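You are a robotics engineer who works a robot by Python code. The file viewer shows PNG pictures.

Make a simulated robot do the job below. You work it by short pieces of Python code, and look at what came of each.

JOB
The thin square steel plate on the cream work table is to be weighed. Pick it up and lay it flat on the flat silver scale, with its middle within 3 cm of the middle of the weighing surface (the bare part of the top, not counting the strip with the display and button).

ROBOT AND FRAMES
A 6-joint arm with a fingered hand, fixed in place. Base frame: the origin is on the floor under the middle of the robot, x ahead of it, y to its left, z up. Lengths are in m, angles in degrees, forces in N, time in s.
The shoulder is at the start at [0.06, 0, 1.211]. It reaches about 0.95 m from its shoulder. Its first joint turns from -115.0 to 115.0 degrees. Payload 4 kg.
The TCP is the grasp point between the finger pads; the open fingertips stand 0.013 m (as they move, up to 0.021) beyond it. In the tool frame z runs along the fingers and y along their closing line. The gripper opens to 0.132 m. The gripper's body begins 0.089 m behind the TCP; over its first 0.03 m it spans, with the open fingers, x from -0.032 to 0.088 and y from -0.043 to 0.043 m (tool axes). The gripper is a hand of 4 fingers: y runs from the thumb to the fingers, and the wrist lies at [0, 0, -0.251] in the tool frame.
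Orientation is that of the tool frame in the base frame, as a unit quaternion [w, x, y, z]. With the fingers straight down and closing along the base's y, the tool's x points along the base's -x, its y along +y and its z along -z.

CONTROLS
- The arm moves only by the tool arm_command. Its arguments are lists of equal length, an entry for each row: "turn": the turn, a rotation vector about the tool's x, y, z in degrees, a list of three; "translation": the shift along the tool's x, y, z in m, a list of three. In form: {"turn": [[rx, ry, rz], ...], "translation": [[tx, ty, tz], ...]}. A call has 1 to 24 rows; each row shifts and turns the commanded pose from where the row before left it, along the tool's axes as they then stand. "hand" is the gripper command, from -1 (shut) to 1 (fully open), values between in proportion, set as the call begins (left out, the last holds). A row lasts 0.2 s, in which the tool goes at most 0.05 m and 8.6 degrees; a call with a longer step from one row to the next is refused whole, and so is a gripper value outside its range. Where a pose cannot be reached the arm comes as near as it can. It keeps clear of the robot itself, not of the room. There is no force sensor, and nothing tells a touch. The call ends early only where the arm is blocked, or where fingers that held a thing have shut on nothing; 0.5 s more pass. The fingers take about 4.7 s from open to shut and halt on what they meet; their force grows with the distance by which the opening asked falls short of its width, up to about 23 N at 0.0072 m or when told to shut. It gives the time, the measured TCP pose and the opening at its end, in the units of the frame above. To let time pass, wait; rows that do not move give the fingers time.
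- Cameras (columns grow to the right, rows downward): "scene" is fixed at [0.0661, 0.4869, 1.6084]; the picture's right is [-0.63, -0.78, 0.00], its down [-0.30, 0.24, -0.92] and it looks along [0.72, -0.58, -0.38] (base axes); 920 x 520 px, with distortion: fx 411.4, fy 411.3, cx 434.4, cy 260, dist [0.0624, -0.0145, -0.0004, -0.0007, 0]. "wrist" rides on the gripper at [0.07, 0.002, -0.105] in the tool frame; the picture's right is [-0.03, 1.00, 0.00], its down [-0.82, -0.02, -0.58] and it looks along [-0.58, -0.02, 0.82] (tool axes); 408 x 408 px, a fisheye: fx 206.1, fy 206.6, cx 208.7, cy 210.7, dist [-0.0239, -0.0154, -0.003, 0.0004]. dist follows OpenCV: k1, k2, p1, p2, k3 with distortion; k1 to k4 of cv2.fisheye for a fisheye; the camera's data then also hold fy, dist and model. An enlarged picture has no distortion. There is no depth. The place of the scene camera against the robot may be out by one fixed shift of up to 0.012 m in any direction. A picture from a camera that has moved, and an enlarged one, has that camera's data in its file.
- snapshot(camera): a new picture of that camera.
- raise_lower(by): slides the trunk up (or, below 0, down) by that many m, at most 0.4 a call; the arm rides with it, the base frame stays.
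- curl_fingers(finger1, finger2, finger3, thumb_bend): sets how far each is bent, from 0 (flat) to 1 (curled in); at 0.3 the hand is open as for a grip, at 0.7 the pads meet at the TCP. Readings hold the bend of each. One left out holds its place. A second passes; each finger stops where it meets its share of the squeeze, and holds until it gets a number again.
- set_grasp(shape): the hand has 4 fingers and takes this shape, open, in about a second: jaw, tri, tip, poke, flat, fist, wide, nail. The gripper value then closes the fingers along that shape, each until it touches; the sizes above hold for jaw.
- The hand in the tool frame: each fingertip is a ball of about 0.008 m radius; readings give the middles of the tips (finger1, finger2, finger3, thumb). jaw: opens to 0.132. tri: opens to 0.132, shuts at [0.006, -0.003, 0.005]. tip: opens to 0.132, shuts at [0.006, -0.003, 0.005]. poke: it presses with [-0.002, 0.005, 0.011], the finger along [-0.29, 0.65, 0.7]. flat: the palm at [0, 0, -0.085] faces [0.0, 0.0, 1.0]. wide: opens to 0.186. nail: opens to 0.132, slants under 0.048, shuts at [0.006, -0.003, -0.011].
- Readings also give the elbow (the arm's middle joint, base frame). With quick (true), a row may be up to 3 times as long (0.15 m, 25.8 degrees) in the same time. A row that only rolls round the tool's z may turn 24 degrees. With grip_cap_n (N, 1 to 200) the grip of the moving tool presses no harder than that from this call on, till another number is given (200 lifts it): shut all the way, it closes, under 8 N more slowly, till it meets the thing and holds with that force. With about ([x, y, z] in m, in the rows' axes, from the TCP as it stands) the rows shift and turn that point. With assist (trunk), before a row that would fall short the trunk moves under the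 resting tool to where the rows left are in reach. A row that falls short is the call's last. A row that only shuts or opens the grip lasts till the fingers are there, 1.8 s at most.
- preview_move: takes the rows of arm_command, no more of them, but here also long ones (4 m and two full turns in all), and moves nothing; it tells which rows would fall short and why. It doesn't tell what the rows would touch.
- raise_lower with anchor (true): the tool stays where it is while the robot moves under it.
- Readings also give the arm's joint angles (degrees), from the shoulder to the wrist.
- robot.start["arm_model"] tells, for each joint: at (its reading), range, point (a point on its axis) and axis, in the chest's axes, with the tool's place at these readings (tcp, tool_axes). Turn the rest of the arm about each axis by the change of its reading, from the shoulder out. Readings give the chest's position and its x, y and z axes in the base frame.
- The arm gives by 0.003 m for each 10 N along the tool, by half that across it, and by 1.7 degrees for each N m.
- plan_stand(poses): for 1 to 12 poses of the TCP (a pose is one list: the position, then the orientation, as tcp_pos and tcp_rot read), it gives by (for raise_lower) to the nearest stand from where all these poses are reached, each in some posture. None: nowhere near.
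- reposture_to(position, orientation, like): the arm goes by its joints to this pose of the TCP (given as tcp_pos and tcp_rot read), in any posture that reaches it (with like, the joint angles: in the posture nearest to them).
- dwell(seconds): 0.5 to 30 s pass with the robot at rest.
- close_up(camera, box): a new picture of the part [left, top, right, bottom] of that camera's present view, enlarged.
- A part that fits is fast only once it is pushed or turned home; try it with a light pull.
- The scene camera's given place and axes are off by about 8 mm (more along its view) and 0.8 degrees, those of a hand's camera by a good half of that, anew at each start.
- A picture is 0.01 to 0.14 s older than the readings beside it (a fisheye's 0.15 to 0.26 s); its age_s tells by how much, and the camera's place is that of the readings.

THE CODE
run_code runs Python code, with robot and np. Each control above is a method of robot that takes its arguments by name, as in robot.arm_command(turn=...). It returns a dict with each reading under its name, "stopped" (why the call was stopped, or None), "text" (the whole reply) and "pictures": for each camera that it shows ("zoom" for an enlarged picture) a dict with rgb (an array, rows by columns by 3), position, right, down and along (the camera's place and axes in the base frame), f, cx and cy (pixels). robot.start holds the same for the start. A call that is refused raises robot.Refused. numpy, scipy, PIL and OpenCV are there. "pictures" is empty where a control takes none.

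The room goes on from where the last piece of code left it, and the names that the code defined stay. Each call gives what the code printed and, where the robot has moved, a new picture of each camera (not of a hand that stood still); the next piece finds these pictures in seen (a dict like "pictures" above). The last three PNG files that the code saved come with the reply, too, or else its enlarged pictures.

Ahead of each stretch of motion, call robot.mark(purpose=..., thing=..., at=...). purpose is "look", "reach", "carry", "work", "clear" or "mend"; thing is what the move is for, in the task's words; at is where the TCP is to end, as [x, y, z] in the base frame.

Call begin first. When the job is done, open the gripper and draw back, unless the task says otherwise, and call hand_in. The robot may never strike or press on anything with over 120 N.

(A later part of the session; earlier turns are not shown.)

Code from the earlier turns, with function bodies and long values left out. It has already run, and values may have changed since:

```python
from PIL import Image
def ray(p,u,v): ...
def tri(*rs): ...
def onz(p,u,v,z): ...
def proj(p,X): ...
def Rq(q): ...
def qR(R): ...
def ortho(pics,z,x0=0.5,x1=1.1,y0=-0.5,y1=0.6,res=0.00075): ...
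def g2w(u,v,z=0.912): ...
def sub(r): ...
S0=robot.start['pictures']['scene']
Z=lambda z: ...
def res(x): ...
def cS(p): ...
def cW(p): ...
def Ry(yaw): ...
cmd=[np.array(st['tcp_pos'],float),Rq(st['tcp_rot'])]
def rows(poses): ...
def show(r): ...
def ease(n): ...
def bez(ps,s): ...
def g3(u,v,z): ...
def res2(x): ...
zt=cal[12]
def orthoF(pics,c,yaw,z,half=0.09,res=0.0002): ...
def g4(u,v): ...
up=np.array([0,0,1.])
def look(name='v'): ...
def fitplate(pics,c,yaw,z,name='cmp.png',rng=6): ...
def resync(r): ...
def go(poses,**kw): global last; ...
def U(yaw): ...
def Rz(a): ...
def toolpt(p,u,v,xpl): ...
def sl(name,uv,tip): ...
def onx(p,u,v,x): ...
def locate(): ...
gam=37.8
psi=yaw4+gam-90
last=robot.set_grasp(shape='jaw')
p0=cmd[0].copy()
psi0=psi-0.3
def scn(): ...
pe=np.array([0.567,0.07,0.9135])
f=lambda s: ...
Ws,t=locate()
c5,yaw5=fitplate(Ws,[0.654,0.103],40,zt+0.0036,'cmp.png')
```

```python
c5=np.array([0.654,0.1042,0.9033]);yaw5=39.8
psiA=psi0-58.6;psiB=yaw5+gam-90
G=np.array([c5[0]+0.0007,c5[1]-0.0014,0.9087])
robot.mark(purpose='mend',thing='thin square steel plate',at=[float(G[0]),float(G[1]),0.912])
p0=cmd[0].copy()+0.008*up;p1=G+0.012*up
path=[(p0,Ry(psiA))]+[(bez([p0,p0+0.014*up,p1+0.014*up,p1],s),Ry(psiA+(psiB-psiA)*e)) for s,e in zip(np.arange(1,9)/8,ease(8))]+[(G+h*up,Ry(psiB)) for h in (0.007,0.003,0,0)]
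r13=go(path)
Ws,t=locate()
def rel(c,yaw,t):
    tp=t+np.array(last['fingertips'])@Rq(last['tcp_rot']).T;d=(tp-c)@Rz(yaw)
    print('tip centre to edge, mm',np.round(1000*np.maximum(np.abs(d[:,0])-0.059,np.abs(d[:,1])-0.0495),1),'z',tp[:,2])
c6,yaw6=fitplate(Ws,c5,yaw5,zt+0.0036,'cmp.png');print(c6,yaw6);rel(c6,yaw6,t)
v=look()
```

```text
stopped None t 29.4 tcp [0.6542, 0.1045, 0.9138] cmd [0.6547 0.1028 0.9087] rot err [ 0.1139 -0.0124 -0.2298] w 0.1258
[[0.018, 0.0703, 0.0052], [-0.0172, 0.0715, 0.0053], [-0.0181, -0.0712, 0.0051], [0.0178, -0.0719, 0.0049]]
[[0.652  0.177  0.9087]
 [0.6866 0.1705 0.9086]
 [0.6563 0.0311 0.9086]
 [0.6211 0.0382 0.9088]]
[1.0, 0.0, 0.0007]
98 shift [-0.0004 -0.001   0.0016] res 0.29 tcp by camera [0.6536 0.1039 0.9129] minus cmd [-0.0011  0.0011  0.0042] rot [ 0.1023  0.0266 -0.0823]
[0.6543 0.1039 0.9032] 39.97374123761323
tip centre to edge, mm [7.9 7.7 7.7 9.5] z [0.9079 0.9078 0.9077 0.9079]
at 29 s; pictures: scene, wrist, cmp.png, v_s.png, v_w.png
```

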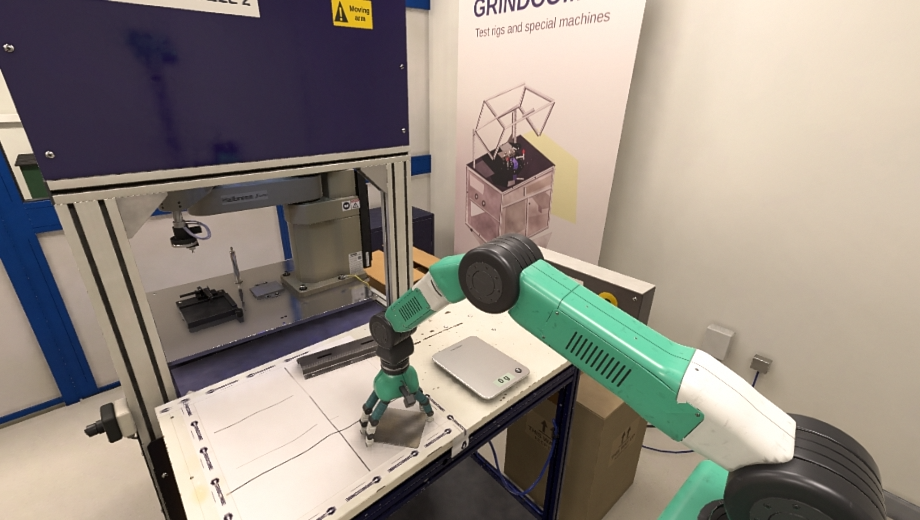

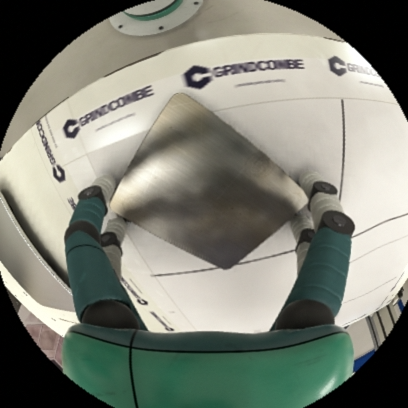

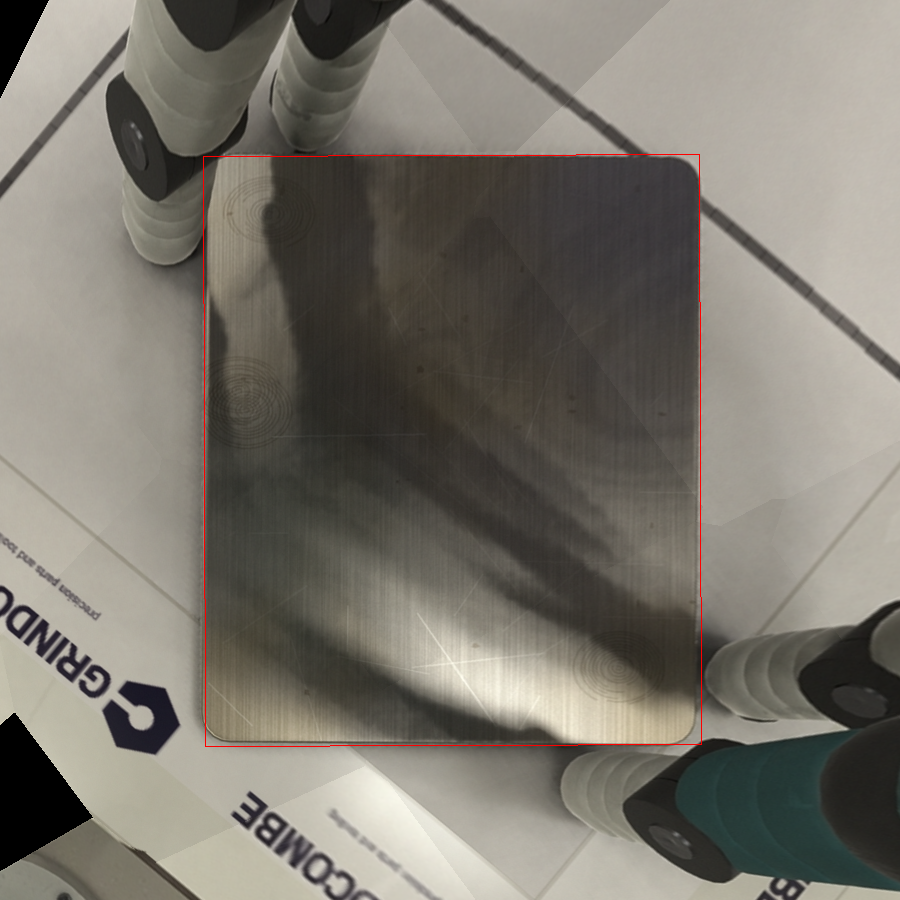

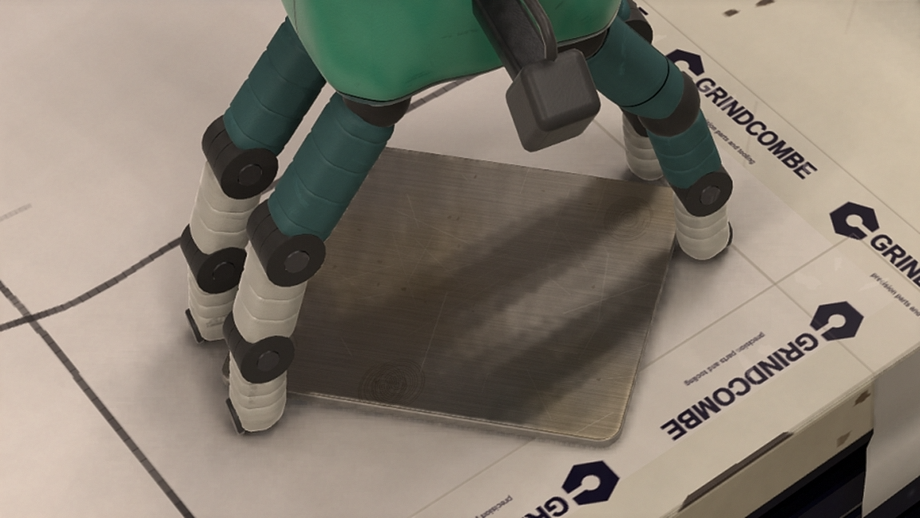

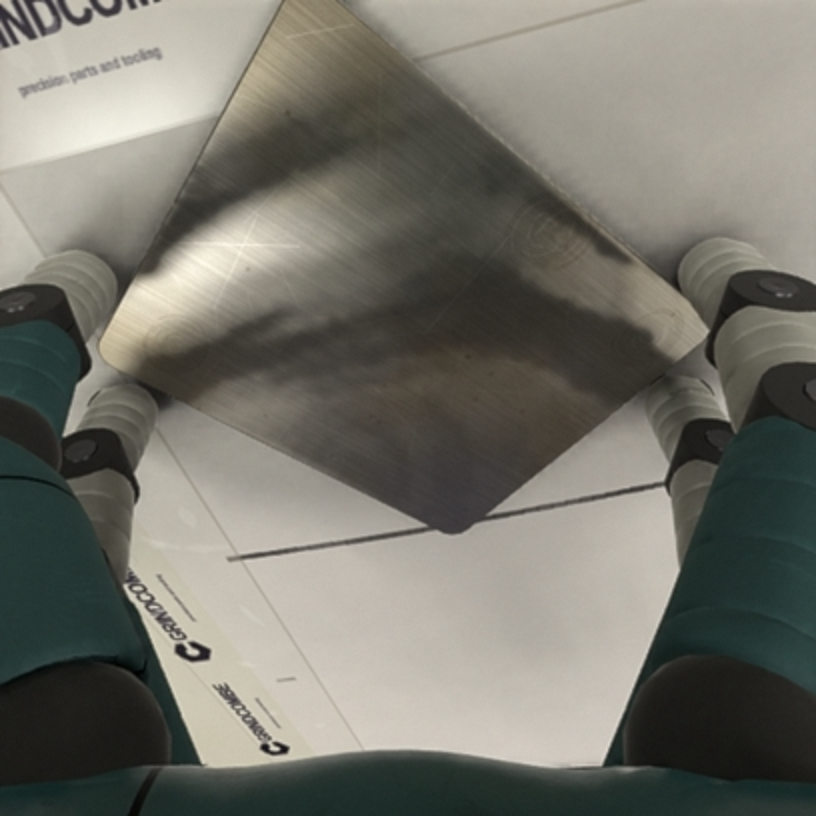

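```python
p0=cmd[0].copy();pe=np.array([0.570,0.08,p0[2]])
f=lambda s:(bez([p0,[0.615,0.082,p0[2]],pe],s),Ry(psiB-42.5*s))
robot.mark(purpose='work',thing='thin square steel plate',at=[0.556,0.08,0.913])
r14=go([f(s) for s in (0.03,0.09,0.16,0.23,0.30,0.36)])
Ws,t=locate()
c6,yaw6=fitplate(Ws,t,yaw5-42.5*.36+3,zt+0.003,'cmp.png',rng=9);print(c6,yaw6,yaw5-42.5*.36);rel(c6,yaw6,t)
v=look()
```

```text
stopped None t 31.1 tcp [0.6271, 0.0926, 0.9114] cmd [0.6254 0.0903 0.9087] rot err [-0.0549 -0.2226  0.2671] w 0.127
[[0.0181, 0.0709, 0.0052], [-0.0184, 0.0712, 0.0048], [-0.0179, -0.072, 0.0048], [0.0178, -0.0719, 0.0049]]
[[0.6437 0.1639 0.9062]
 [0.6763 0.1473 0.9067]
 [0.6098 0.0204 0.9066]
 [0.5782 0.037  0.9064]]
[1.0, 0.0, 0.0004]
79 shift [-0.0009 -0.0007  0.0011] res 0.28 tcp by camera [0.6273 0.0924 0.9127] minus cmd [0.0019 0.0021 0.004 ] rot [-0.0435 -0.1998  0.4305]
[0.6335 0.0941 0.9026] 28.958334201448253 24.5
tip centre to edge, mm [ 6.3  4.3  3.8 17. ] z [0.9075 0.908  0.9079 0.9076]
at 31 s; pictures: scene, wrist, cmp.png, v_s.png, v_w.png
```

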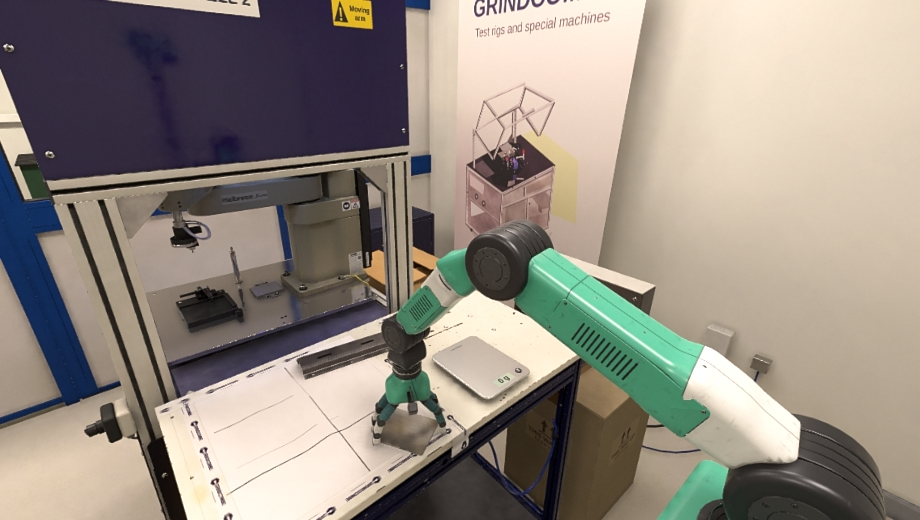

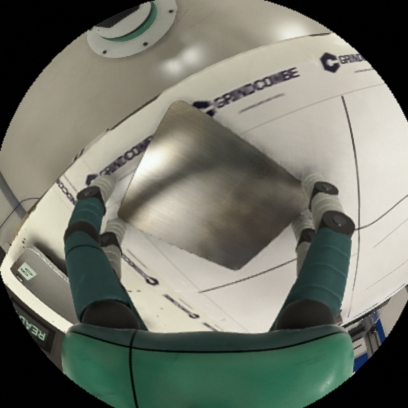

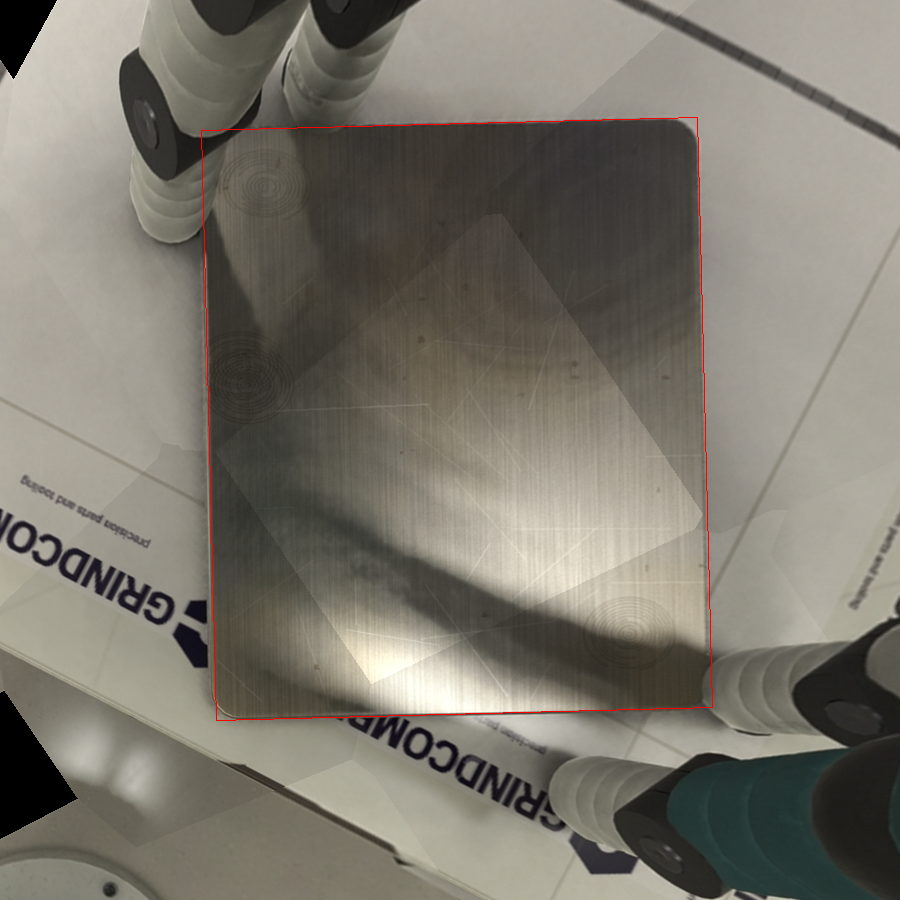

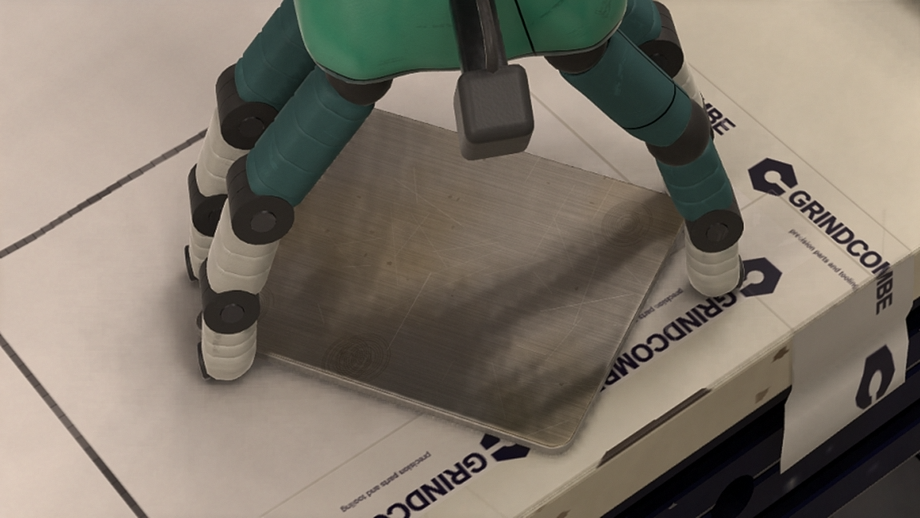

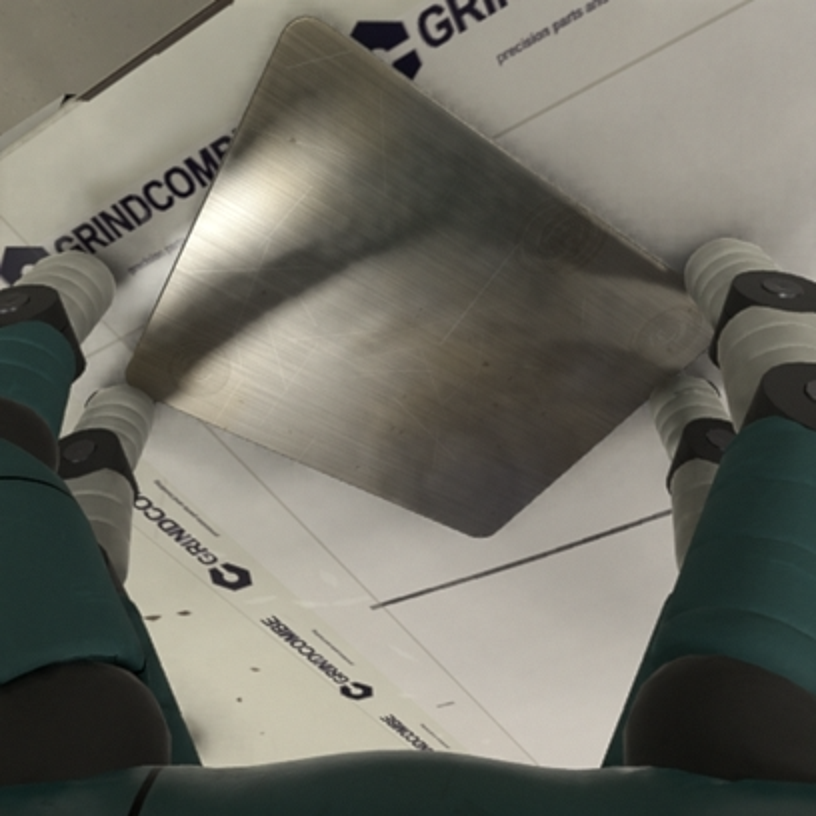

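```python
r15=go([f(s) for s in (0.39,0.45,0.52,0.59,0.66,0.72)])
Ws,t=locate()
c6,yaw6=fitplate(Ws,t+[0.006,0.001,0],yaw5-42.5*.72+4,zt+0.003,'cmp.png',rng=9);print(c6,yaw6,yaw5-42.5*.72);rel(c6,yaw6,t)
if np.linalg.norm((c6-t)[:2]-[0.006,0])<0.003 and abs(yaw6-(yaw5-42.5*.72+3.5))<2.5:
    r15=go([f(s) for s in (0.75,0.81,0.88,0.95,1,1)])
    Ws,t=locate()
    c6,yaw6=fitplate(Ws,t+[0.006,0.001,0],0,zt+0.003,'cmp.png',rng=9);print(c6,yaw6);rel(c6,yaw6,t)
v=look()
```

```text
stopped None t 32.8 tcp [0.5955, 0.0858, 0.9107] cmd [0.5948 0.0826 0.9087] rot err [-0.168  -0.4264  0.4397] w 0.1263
[[0.0181, 0.0709, 0.0052], [-0.0187, 0.0709, 0.0063], [-0.0181, -0.0707, 0.0055], [0.019, -0.0712, 0.0058]]
[[0.6302 0.1502 0.9056]
 [0.6573 0.1254 0.9047]
 [0.5611 0.0215 0.9051]
 [0.5334 0.0462 0.9046]]
[1.0, 0.0, 0.0004]
55 shift [ 0.0003 -0.0014  0.0013] res 0.28 tcp by camera [0.5973 0.0857 0.9126] minus cmd [0.0025 0.0031 0.0039] rot [-0.1021 -0.4277  0.9093]
[0.6019 0.0856 0.9026] 13.36501512327953 9.2
tip centre to edge, mm [ 6.3  5.8  4.  15.1] z [0.9075 0.9067 0.9071 0.9065]
stopped None t 34.5 tcp [0.5714, 0.0821, 0.9093] cmd [0.57   0.08   0.9087] rot err [ 0.655  -0.7276 -0.1261] w 0.1253
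[[0.0181, 0.0709, 0.0052], [-0.0176, 0.0724, 0.0053], [-0.0182, -0.0704, 0.0045], [0.019, -0.0712, 0.0058]]
[[0.6192 0.1376 0.9053]
 [0.6409 0.1092 0.9052]
 [0.5242 0.0269 0.9036]
 [0.5022 0.0569 0.9023]]
[1.0, 0.0, 0.0002]
46 shift [ 0.0016 -0.0014  0.0003] res 0.25 tcp by camera [0.5712 0.0825 0.9108] minus cmd [0.0012 0.0025 0.0021] rot [ 0.5873 -0.7268 -0.1443]
[0.576  0.0825 0.9026] -0.33125720066682496
tip centre to edge, mm [ 6.3  5.5  5.9 14.8] z [0.9069 0.9067 0.9051 0.9039]
at 35 s; pictures: scene, wrist, cmp.png, v_s.png, v_w.png
```

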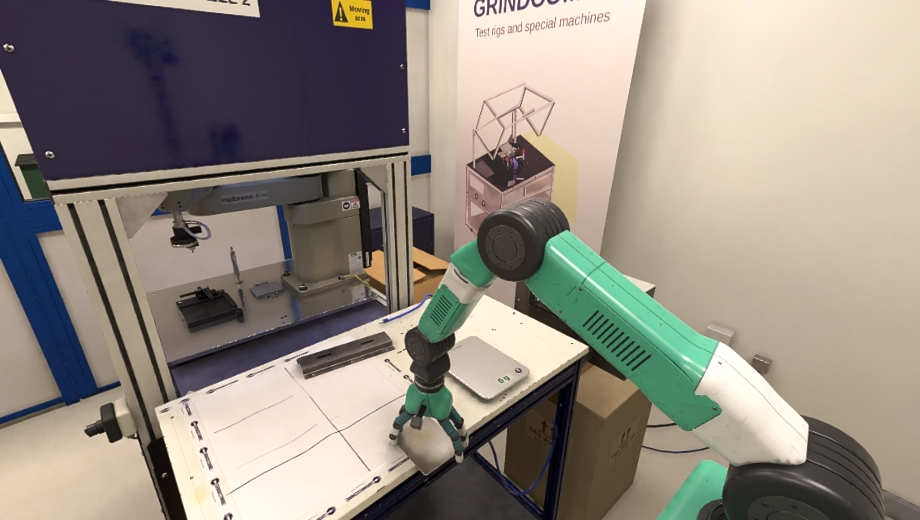

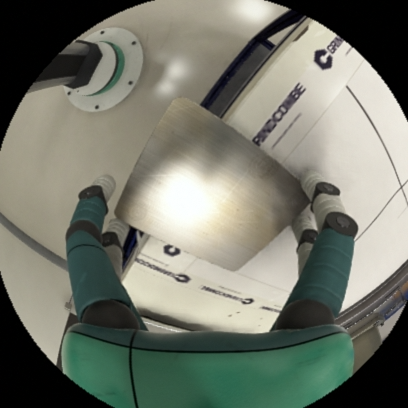

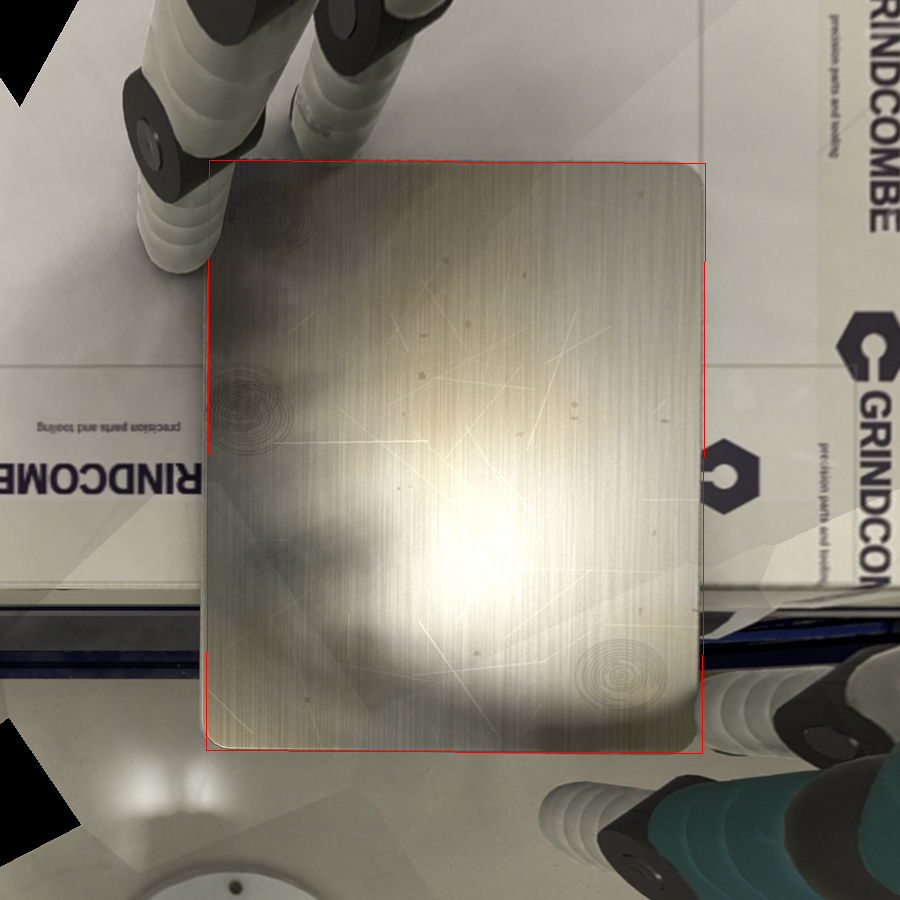

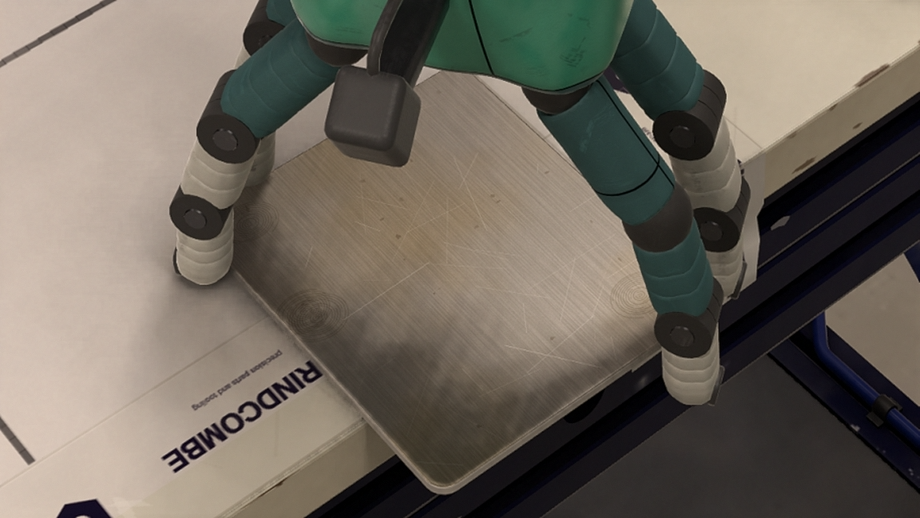

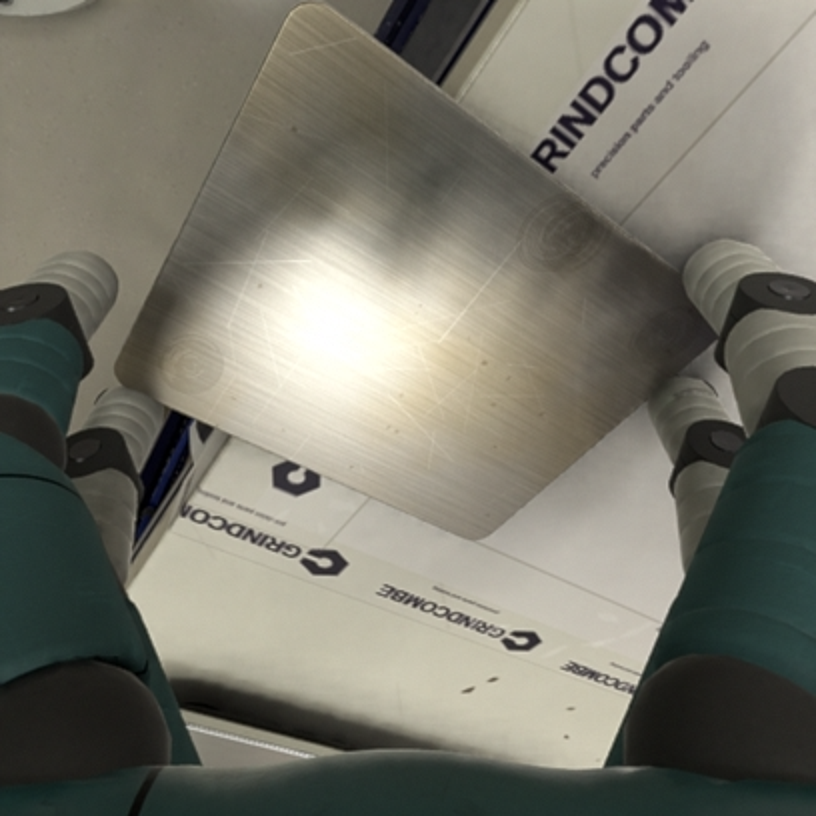

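```python
psiC=psiB-42.5
p0=cmd[0].copy();p1=p0+[-0.0177,0,0]
r16=go([(bez([p0,p1],s),Ry(psiC+0.3*s)) for s in list(ease(5))+[1]]);psiC+=0.3
Ws,t=locate()
c6,yaw6=fitplate(Ws,t+[0.005,0.0,0],0,zt+0.003,'cmp.png');print(c6,yaw6,'image centre',t+[0.005,0,0]);rel(c6,yaw6,t)
v=look()
```

```text
stopped None t 36.2 tcp [0.5547, 0.0823, 0.9103] cmd [0.5523 0.08   0.9087] rot err [ 0.7558 -1.0351 -0.0681] w 0.1267
[[0.0181, 0.0709, 0.0052], [-0.0185, 0.0705, 0.0054], [-0.0182, -0.0718, 0.0052], [0.019, -0.0712, 0.0058]]
[[0.6022 0.1381 0.9067]
 [0.623  0.108  0.9065]
 [0.5068 0.026  0.9035]
 [0.4857 0.0567 0.9029]]
[1.0, 0.0, 0.0002]
46 shift [ 0.0003 -0.0006  0.0005] res 0.22 tcp by camera [0.5541 0.0819 0.9107] minus cmd [0.0018 0.0019 0.002 ] rot [ 0.7252 -1.0497 -0.2443]
[0.5586 0.0815 0.9026] -0.1394242965391397 image centre [0.5591 0.0819 0.9107]
tip centre to edge, mm [ 6.8  4.7  6.5 14.4] z [0.9071 0.9069 0.9039 0.9033]
at 36 s; pictures: scene, wrist, cmp.png, v_s.png, v_w.png
```

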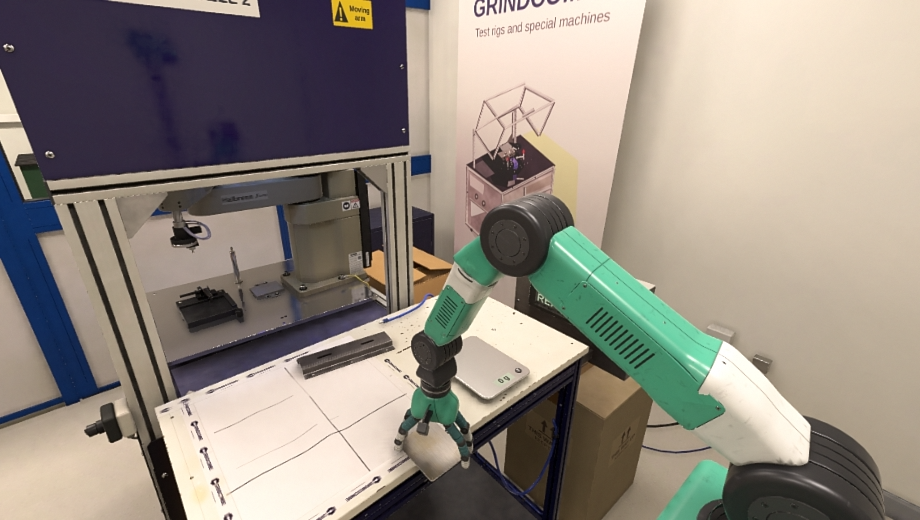

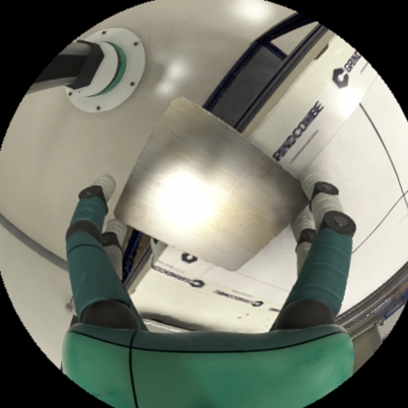

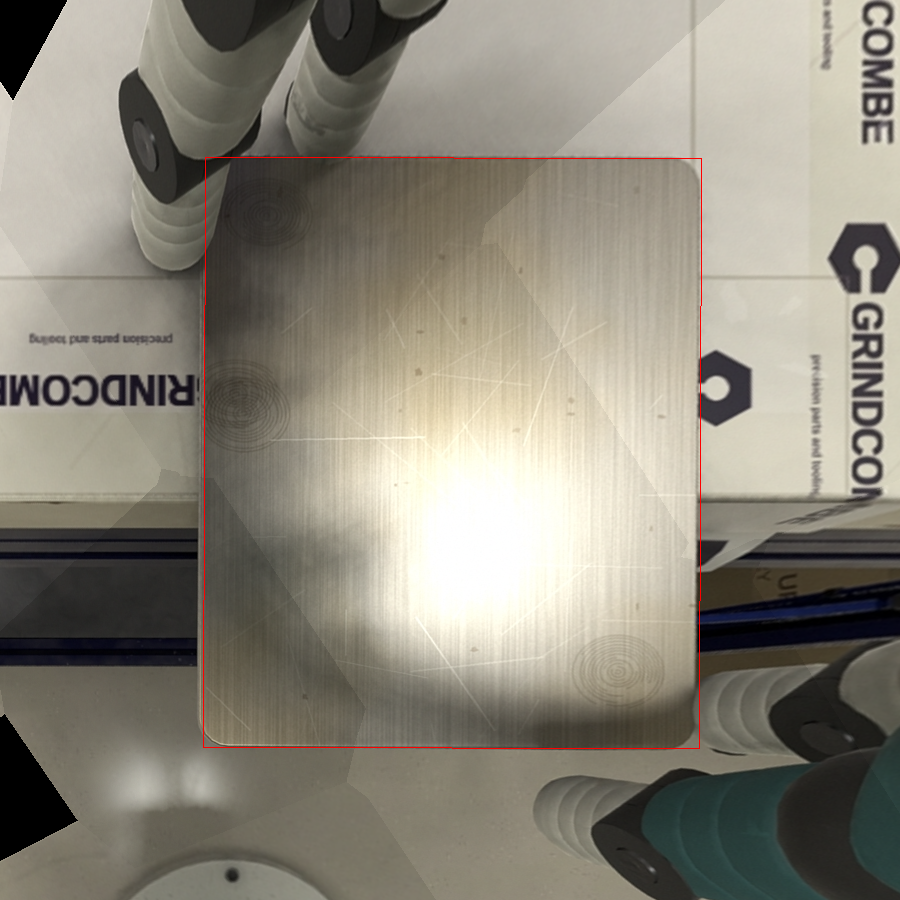

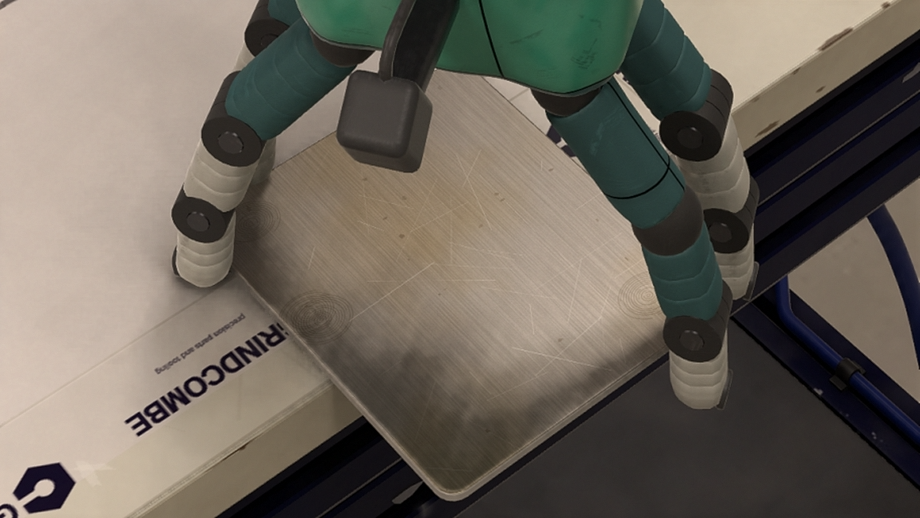

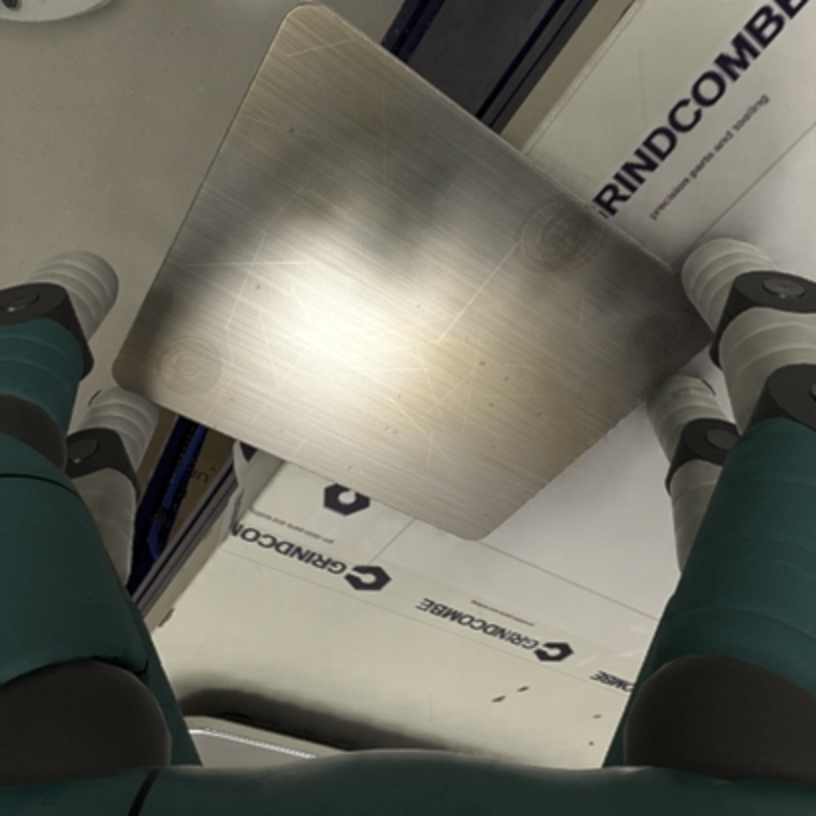

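```python
G=np.array([0.5236+0.0005,0.0818-0.0014,0.9185])
robot.mark(purpose='reach',thing='thin square steel plate',at=[0.524,0.082,0.907])
p0=cmd[0].copy()+[0.0025,0.0005,0.006];p1=p0+[0.0005,0,0.009]
path=[(p0,Ry(psiC+0.5)),(p1,Ry(psiC+1.5))]+[(bez([p1,p1+0.012*up,G+0.016*up,G],s),Ry((psiC+1.5)*(1-e))) for s,e in zip(np.arange(1,11)/10,ease(10))]+[(G,Ry(0))]
r17=go(path)
Ws,t=locate()
c7,yaw7=fitplate(Ws,c6,0,zt+0.003,'cmp.png');print(c7,yaw7);rel(c7,yaw7,t)
print(fitplate([scn()],c6,0,zt+0.003,'cmp2.png'))
Sc=cS(Z(robot.close_up(camera='scene',box=[420,325,545,405])))
Image.fromarray(ortho([Sc],0.919,0.55,0.81,-0.29,-0.07,0.00025)).save('scale.png')
```

```text
stopped None t 39.0 tcp [0.5233, 0.0829, 0.9163] cmd [0.5241 0.0804 0.9185] rot err [ 0.1146  0.     -0.3438] w 0.1259
[[0.0181, 0.0709, 0.0052], [-0.0185, 0.0705, 0.0054], [-0.0182, -0.0718, 0.0052], [0.019, -0.0712, 0.0058]]
[[0.5056 0.1539 0.9112]
 [0.5422 0.1533 0.911 ]
 [0.5411 0.011  0.911 ]
 [0.5039 0.0118 0.9104]]
[1.0, 0.0, 0.0]
43 shift [-0.0015 -0.001   0.0003] res 0.37 tcp by camera [0.523  0.0818 0.9182] minus cmd [-0.0011  0.0014 -0.0003] rot [ 0.0223 -0.1178 -0.3584]
[0.5562 0.081  0.9026] -0.6019953715706436
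tip centre to edge, mm [21.7 21.5 21.8 21.4] z [0.9131 0.9129 0.9128 0.9122]
(array([0.5576, 0.0824, 0.9026]), np.float64(1.9151398496161045))
at 39 s; pictures: scene, wrist, cmp.png, cmp2.png, scale.png
```

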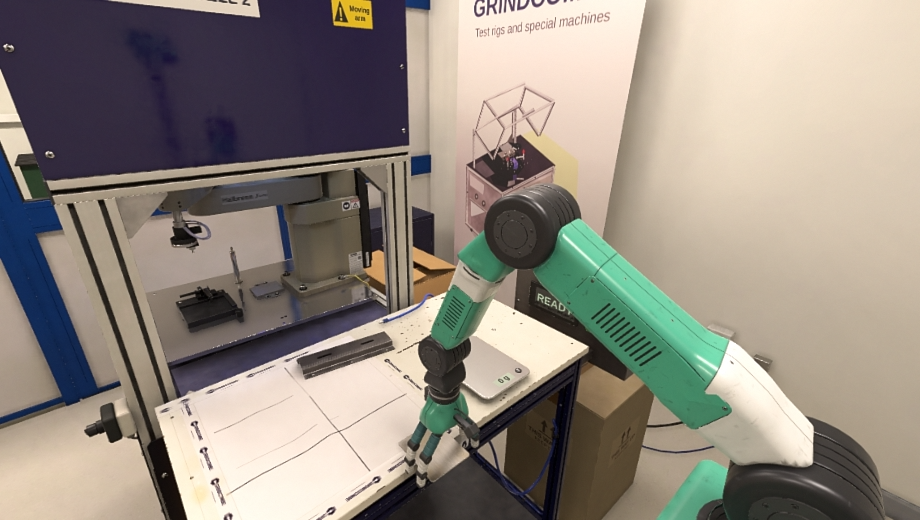

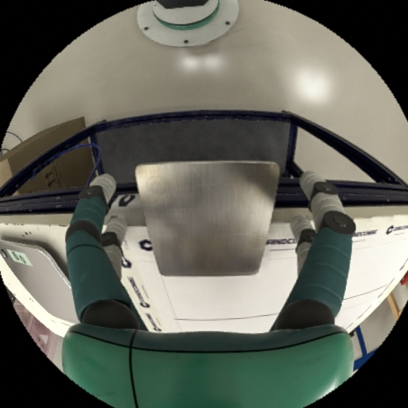

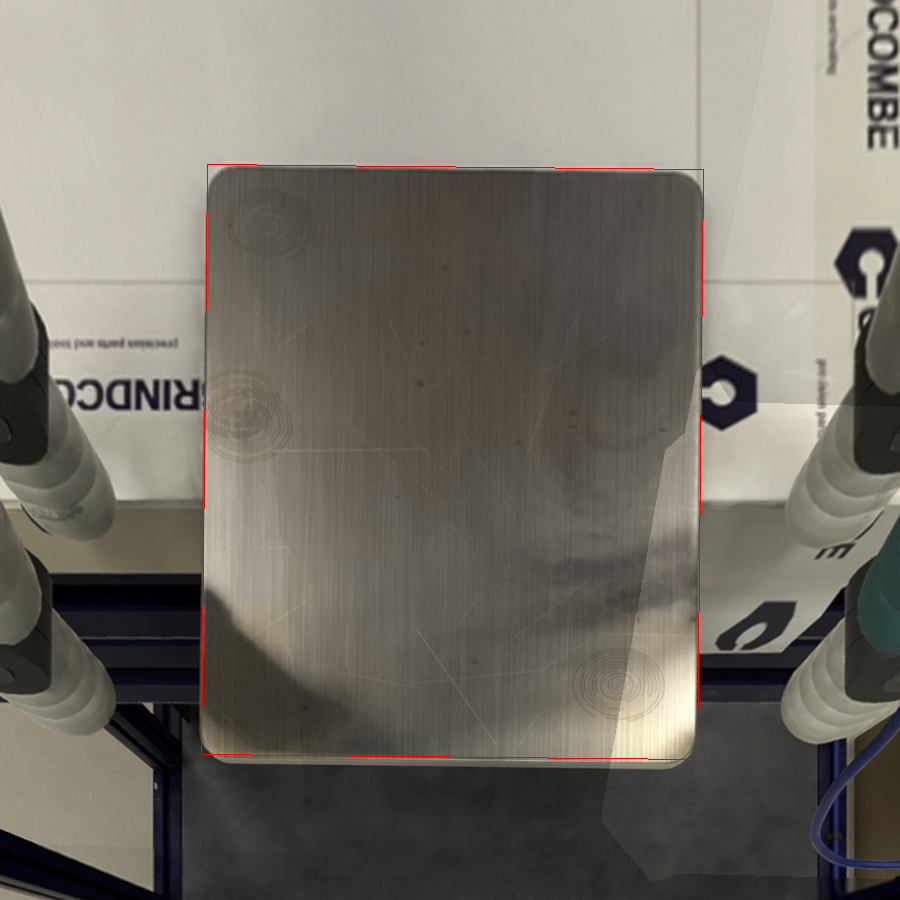

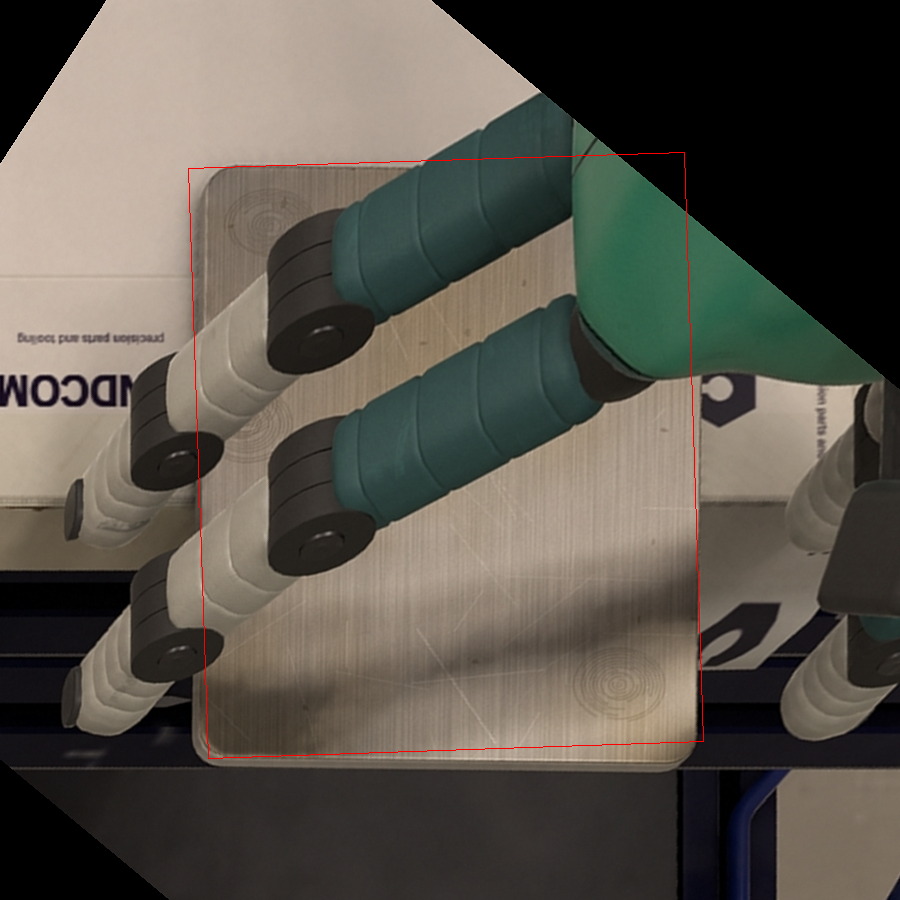

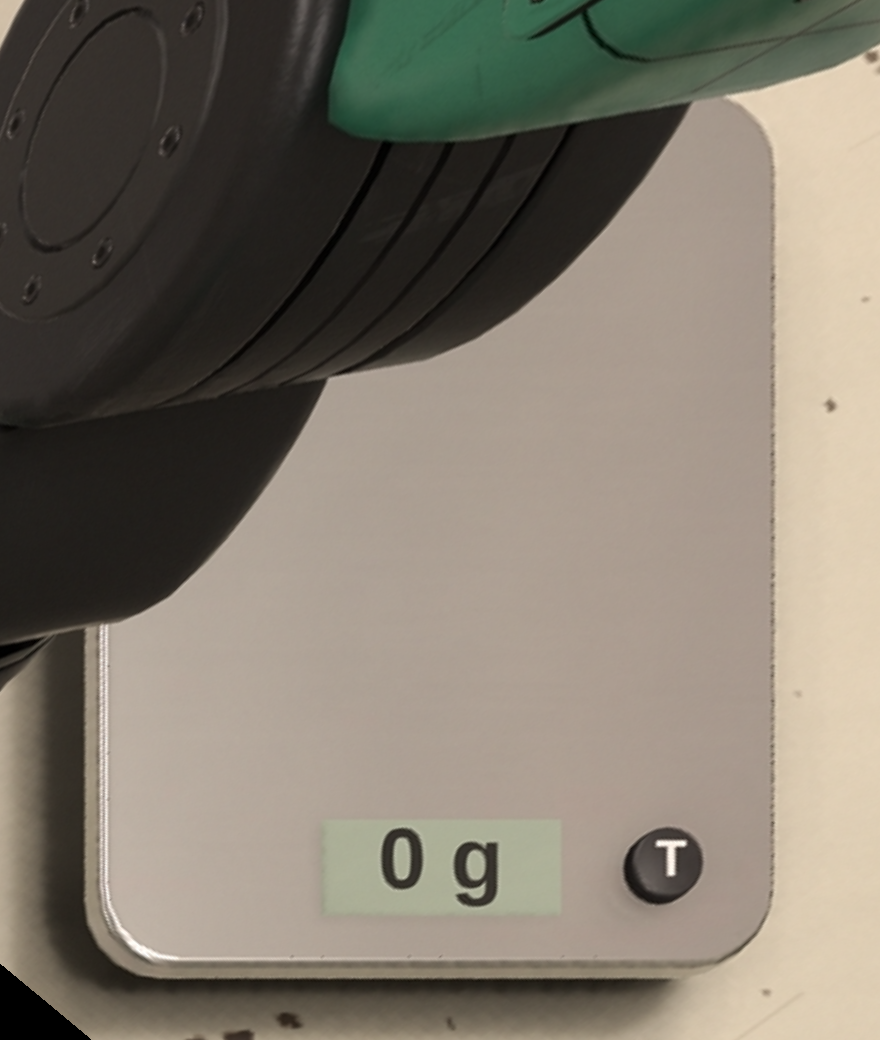

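```python
G=np.array([0.5222+0.0011,0.0811-0.0014,0.9082])
robot.mark(purpose='reach',thing='thin square steel plate',at=[0.522,0.081,0.908])
p0=cmd[0].copy()
r18=go([(bez([p0,G],s),Ry(-0.2)) for s in (0.3,0.75,1,1)],hand=0.68,grip_cap_n=20)
Ws,t=locate()
c7,yaw7=fitplate(Ws,c6,0,zt+0.003,'cmp.png');print(c7,yaw7);rel(c7,yaw7,t)
v=look()
```

```text
stopped None t 40.3 tcp [0.5238, 0.082, 0.9061] cmd [0.5233 0.0797 0.9082] rot err [-0.0002 -0.1146 -0.2584] w 0.1055
[[0.0177, 0.0631, 0.0044], [-0.0181, 0.0638, 0.0051], [-0.0181, -0.0634, 0.0044], [0.0195, -0.0628, 0.0049]]
[[0.5066 0.1452 0.9017]
 [0.5424 0.1457 0.901 ]
 [0.5414 0.0185 0.9017]
 [0.5038 0.0194 0.9012]]
[1.0, 0.0, 0.0]
23 shift [-0.0015 -0.0005  0.0004] res 0.27 tcp by camera [0.5223 0.0812 0.907 ] minus cmd [-0.001   0.0015 -0.0012] rot [ 0.0013 -0.1311 -0.1297]
[0.5564 0.08   0.9026] -0.15882950243590116
tip centre to edge, mm [14.8 15.3 12.9 12.1] z [0.9025 0.9019 0.9026 0.902 ]
at 40 s; pictures: scene, wrist, cmp.png, v_s.png, v_w.png
```

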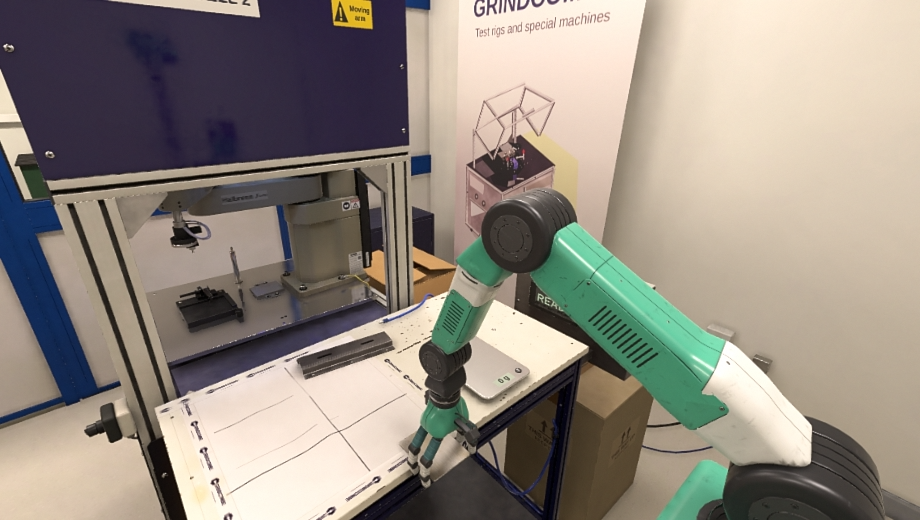

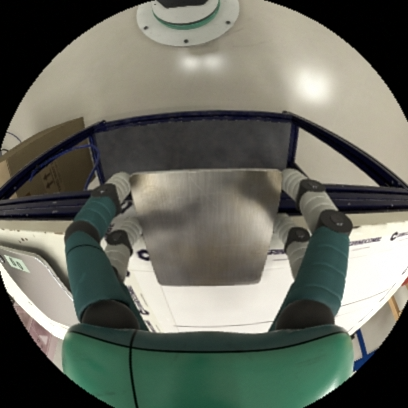

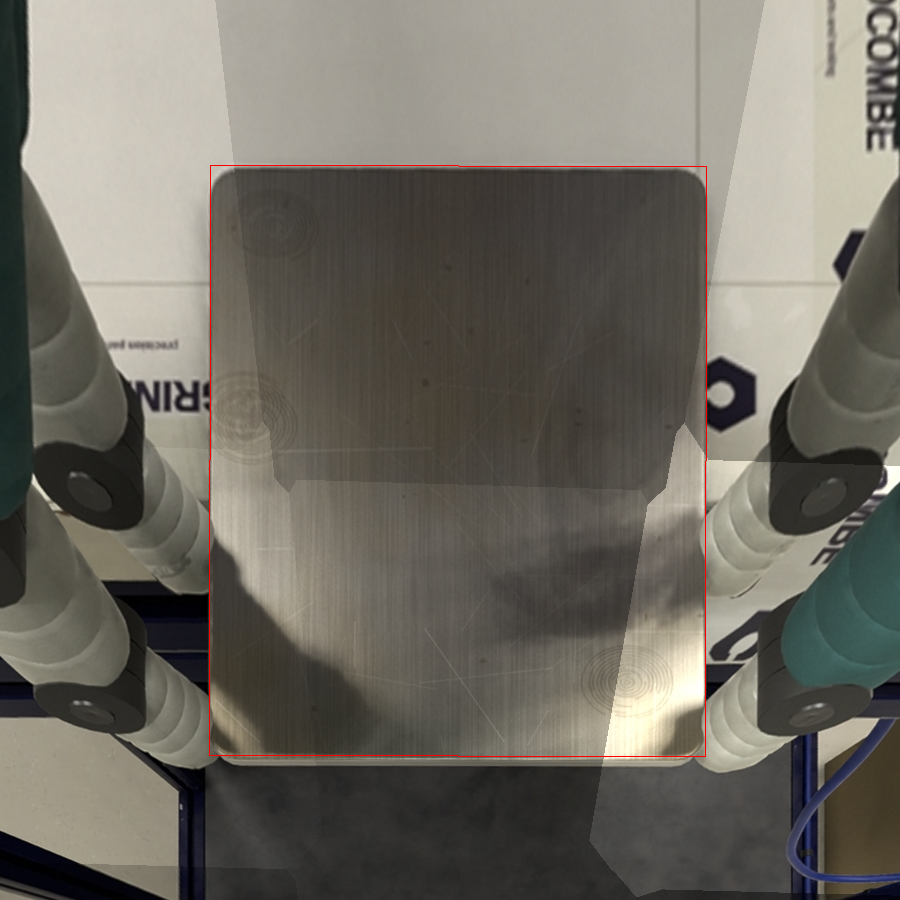

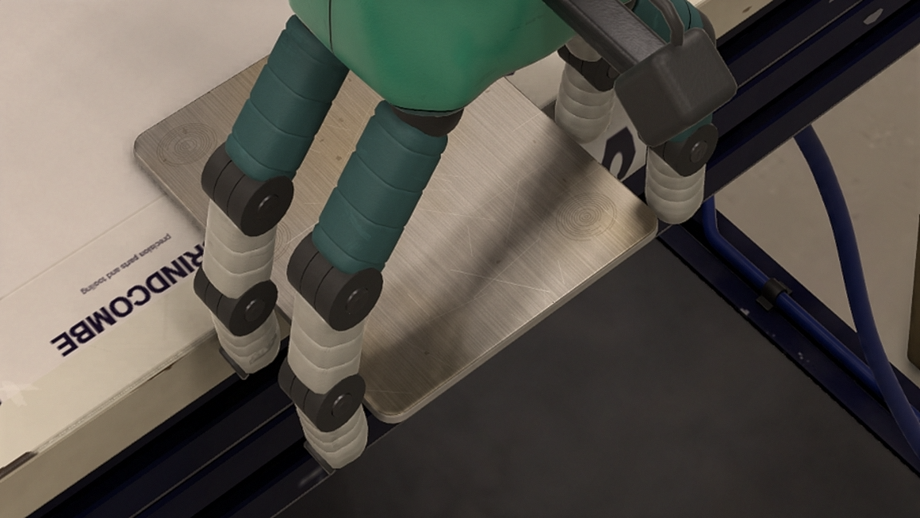

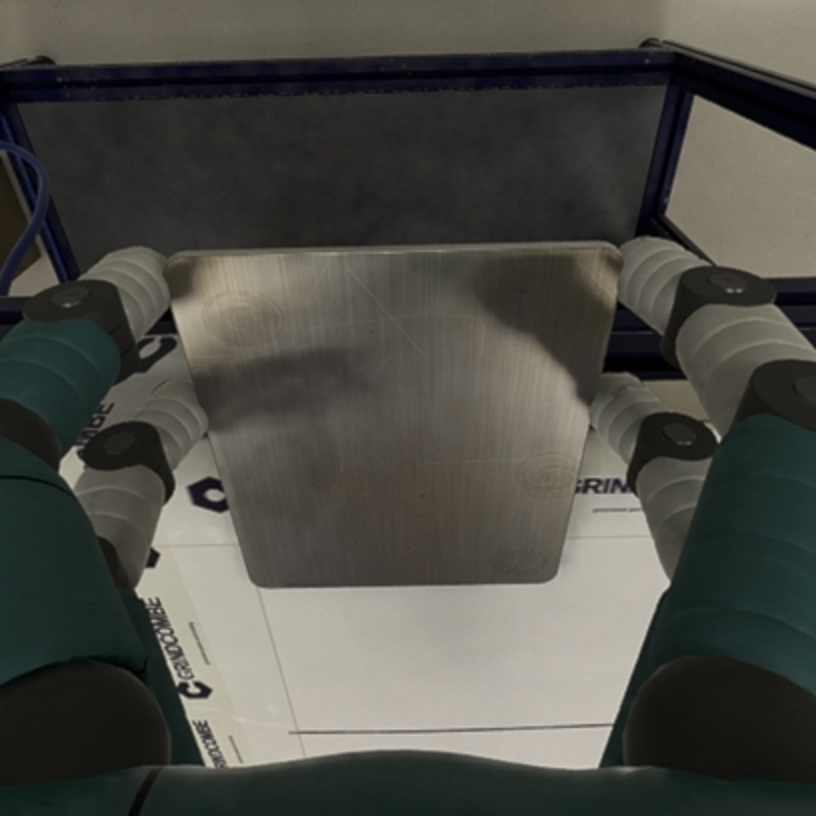

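```python
G=cmd[0]+[0,-0.0007,0]
r19=go([(G,Ry(-0.2))]*3,hand=0.3)
print(r19['bend'])
Ws,t=locate()
c7,yaw7=fitplate(Ws,c6,0,zt+0.003,'cmp.png');print(c7,yaw7);rel(c7,yaw7,t)
vg=look()
```

```text
stopped None t 41.5 tcp [0.5238, 0.0821, 0.9063] cmd [0.5233 0.079  0.9082] rot err [-0.1148 -0.1144 -0.2584] w 0.0939
[[0.0177, 0.0535, 0.0065], [-0.0182, 0.0536, 0.0057], [-0.0182, -0.0549, 0.0057], [0.0191, -0.055, 0.0067]]
[[0.5065 0.1357 0.8997]
 [0.5424 0.1355 0.9005]
 [0.5416 0.027  0.9007]
 [0.5043 0.0272 0.8997]]
[1.0, 0.0, 0.0]
[0.42, 0.42, 0.42, 0.42]
25 shift [-0.0016 -0.0006  0.0005] res 0.38 tcp by camera [0.5222 0.0812 0.9073] minus cmd [-0.0011  0.0022 -0.0009] rot [-0.0315 -0.1263 -0.194 ]
[0.5564 0.0801 0.9026] 1.7167647767269857e-05
tip centre to edge, mm [5.2 5.  4.5 4.3] z [0.9006 0.9015 0.9017 0.9006]
at 42 s; pictures: scene, wrist, cmp.png, v_s.png, v_w.png
```

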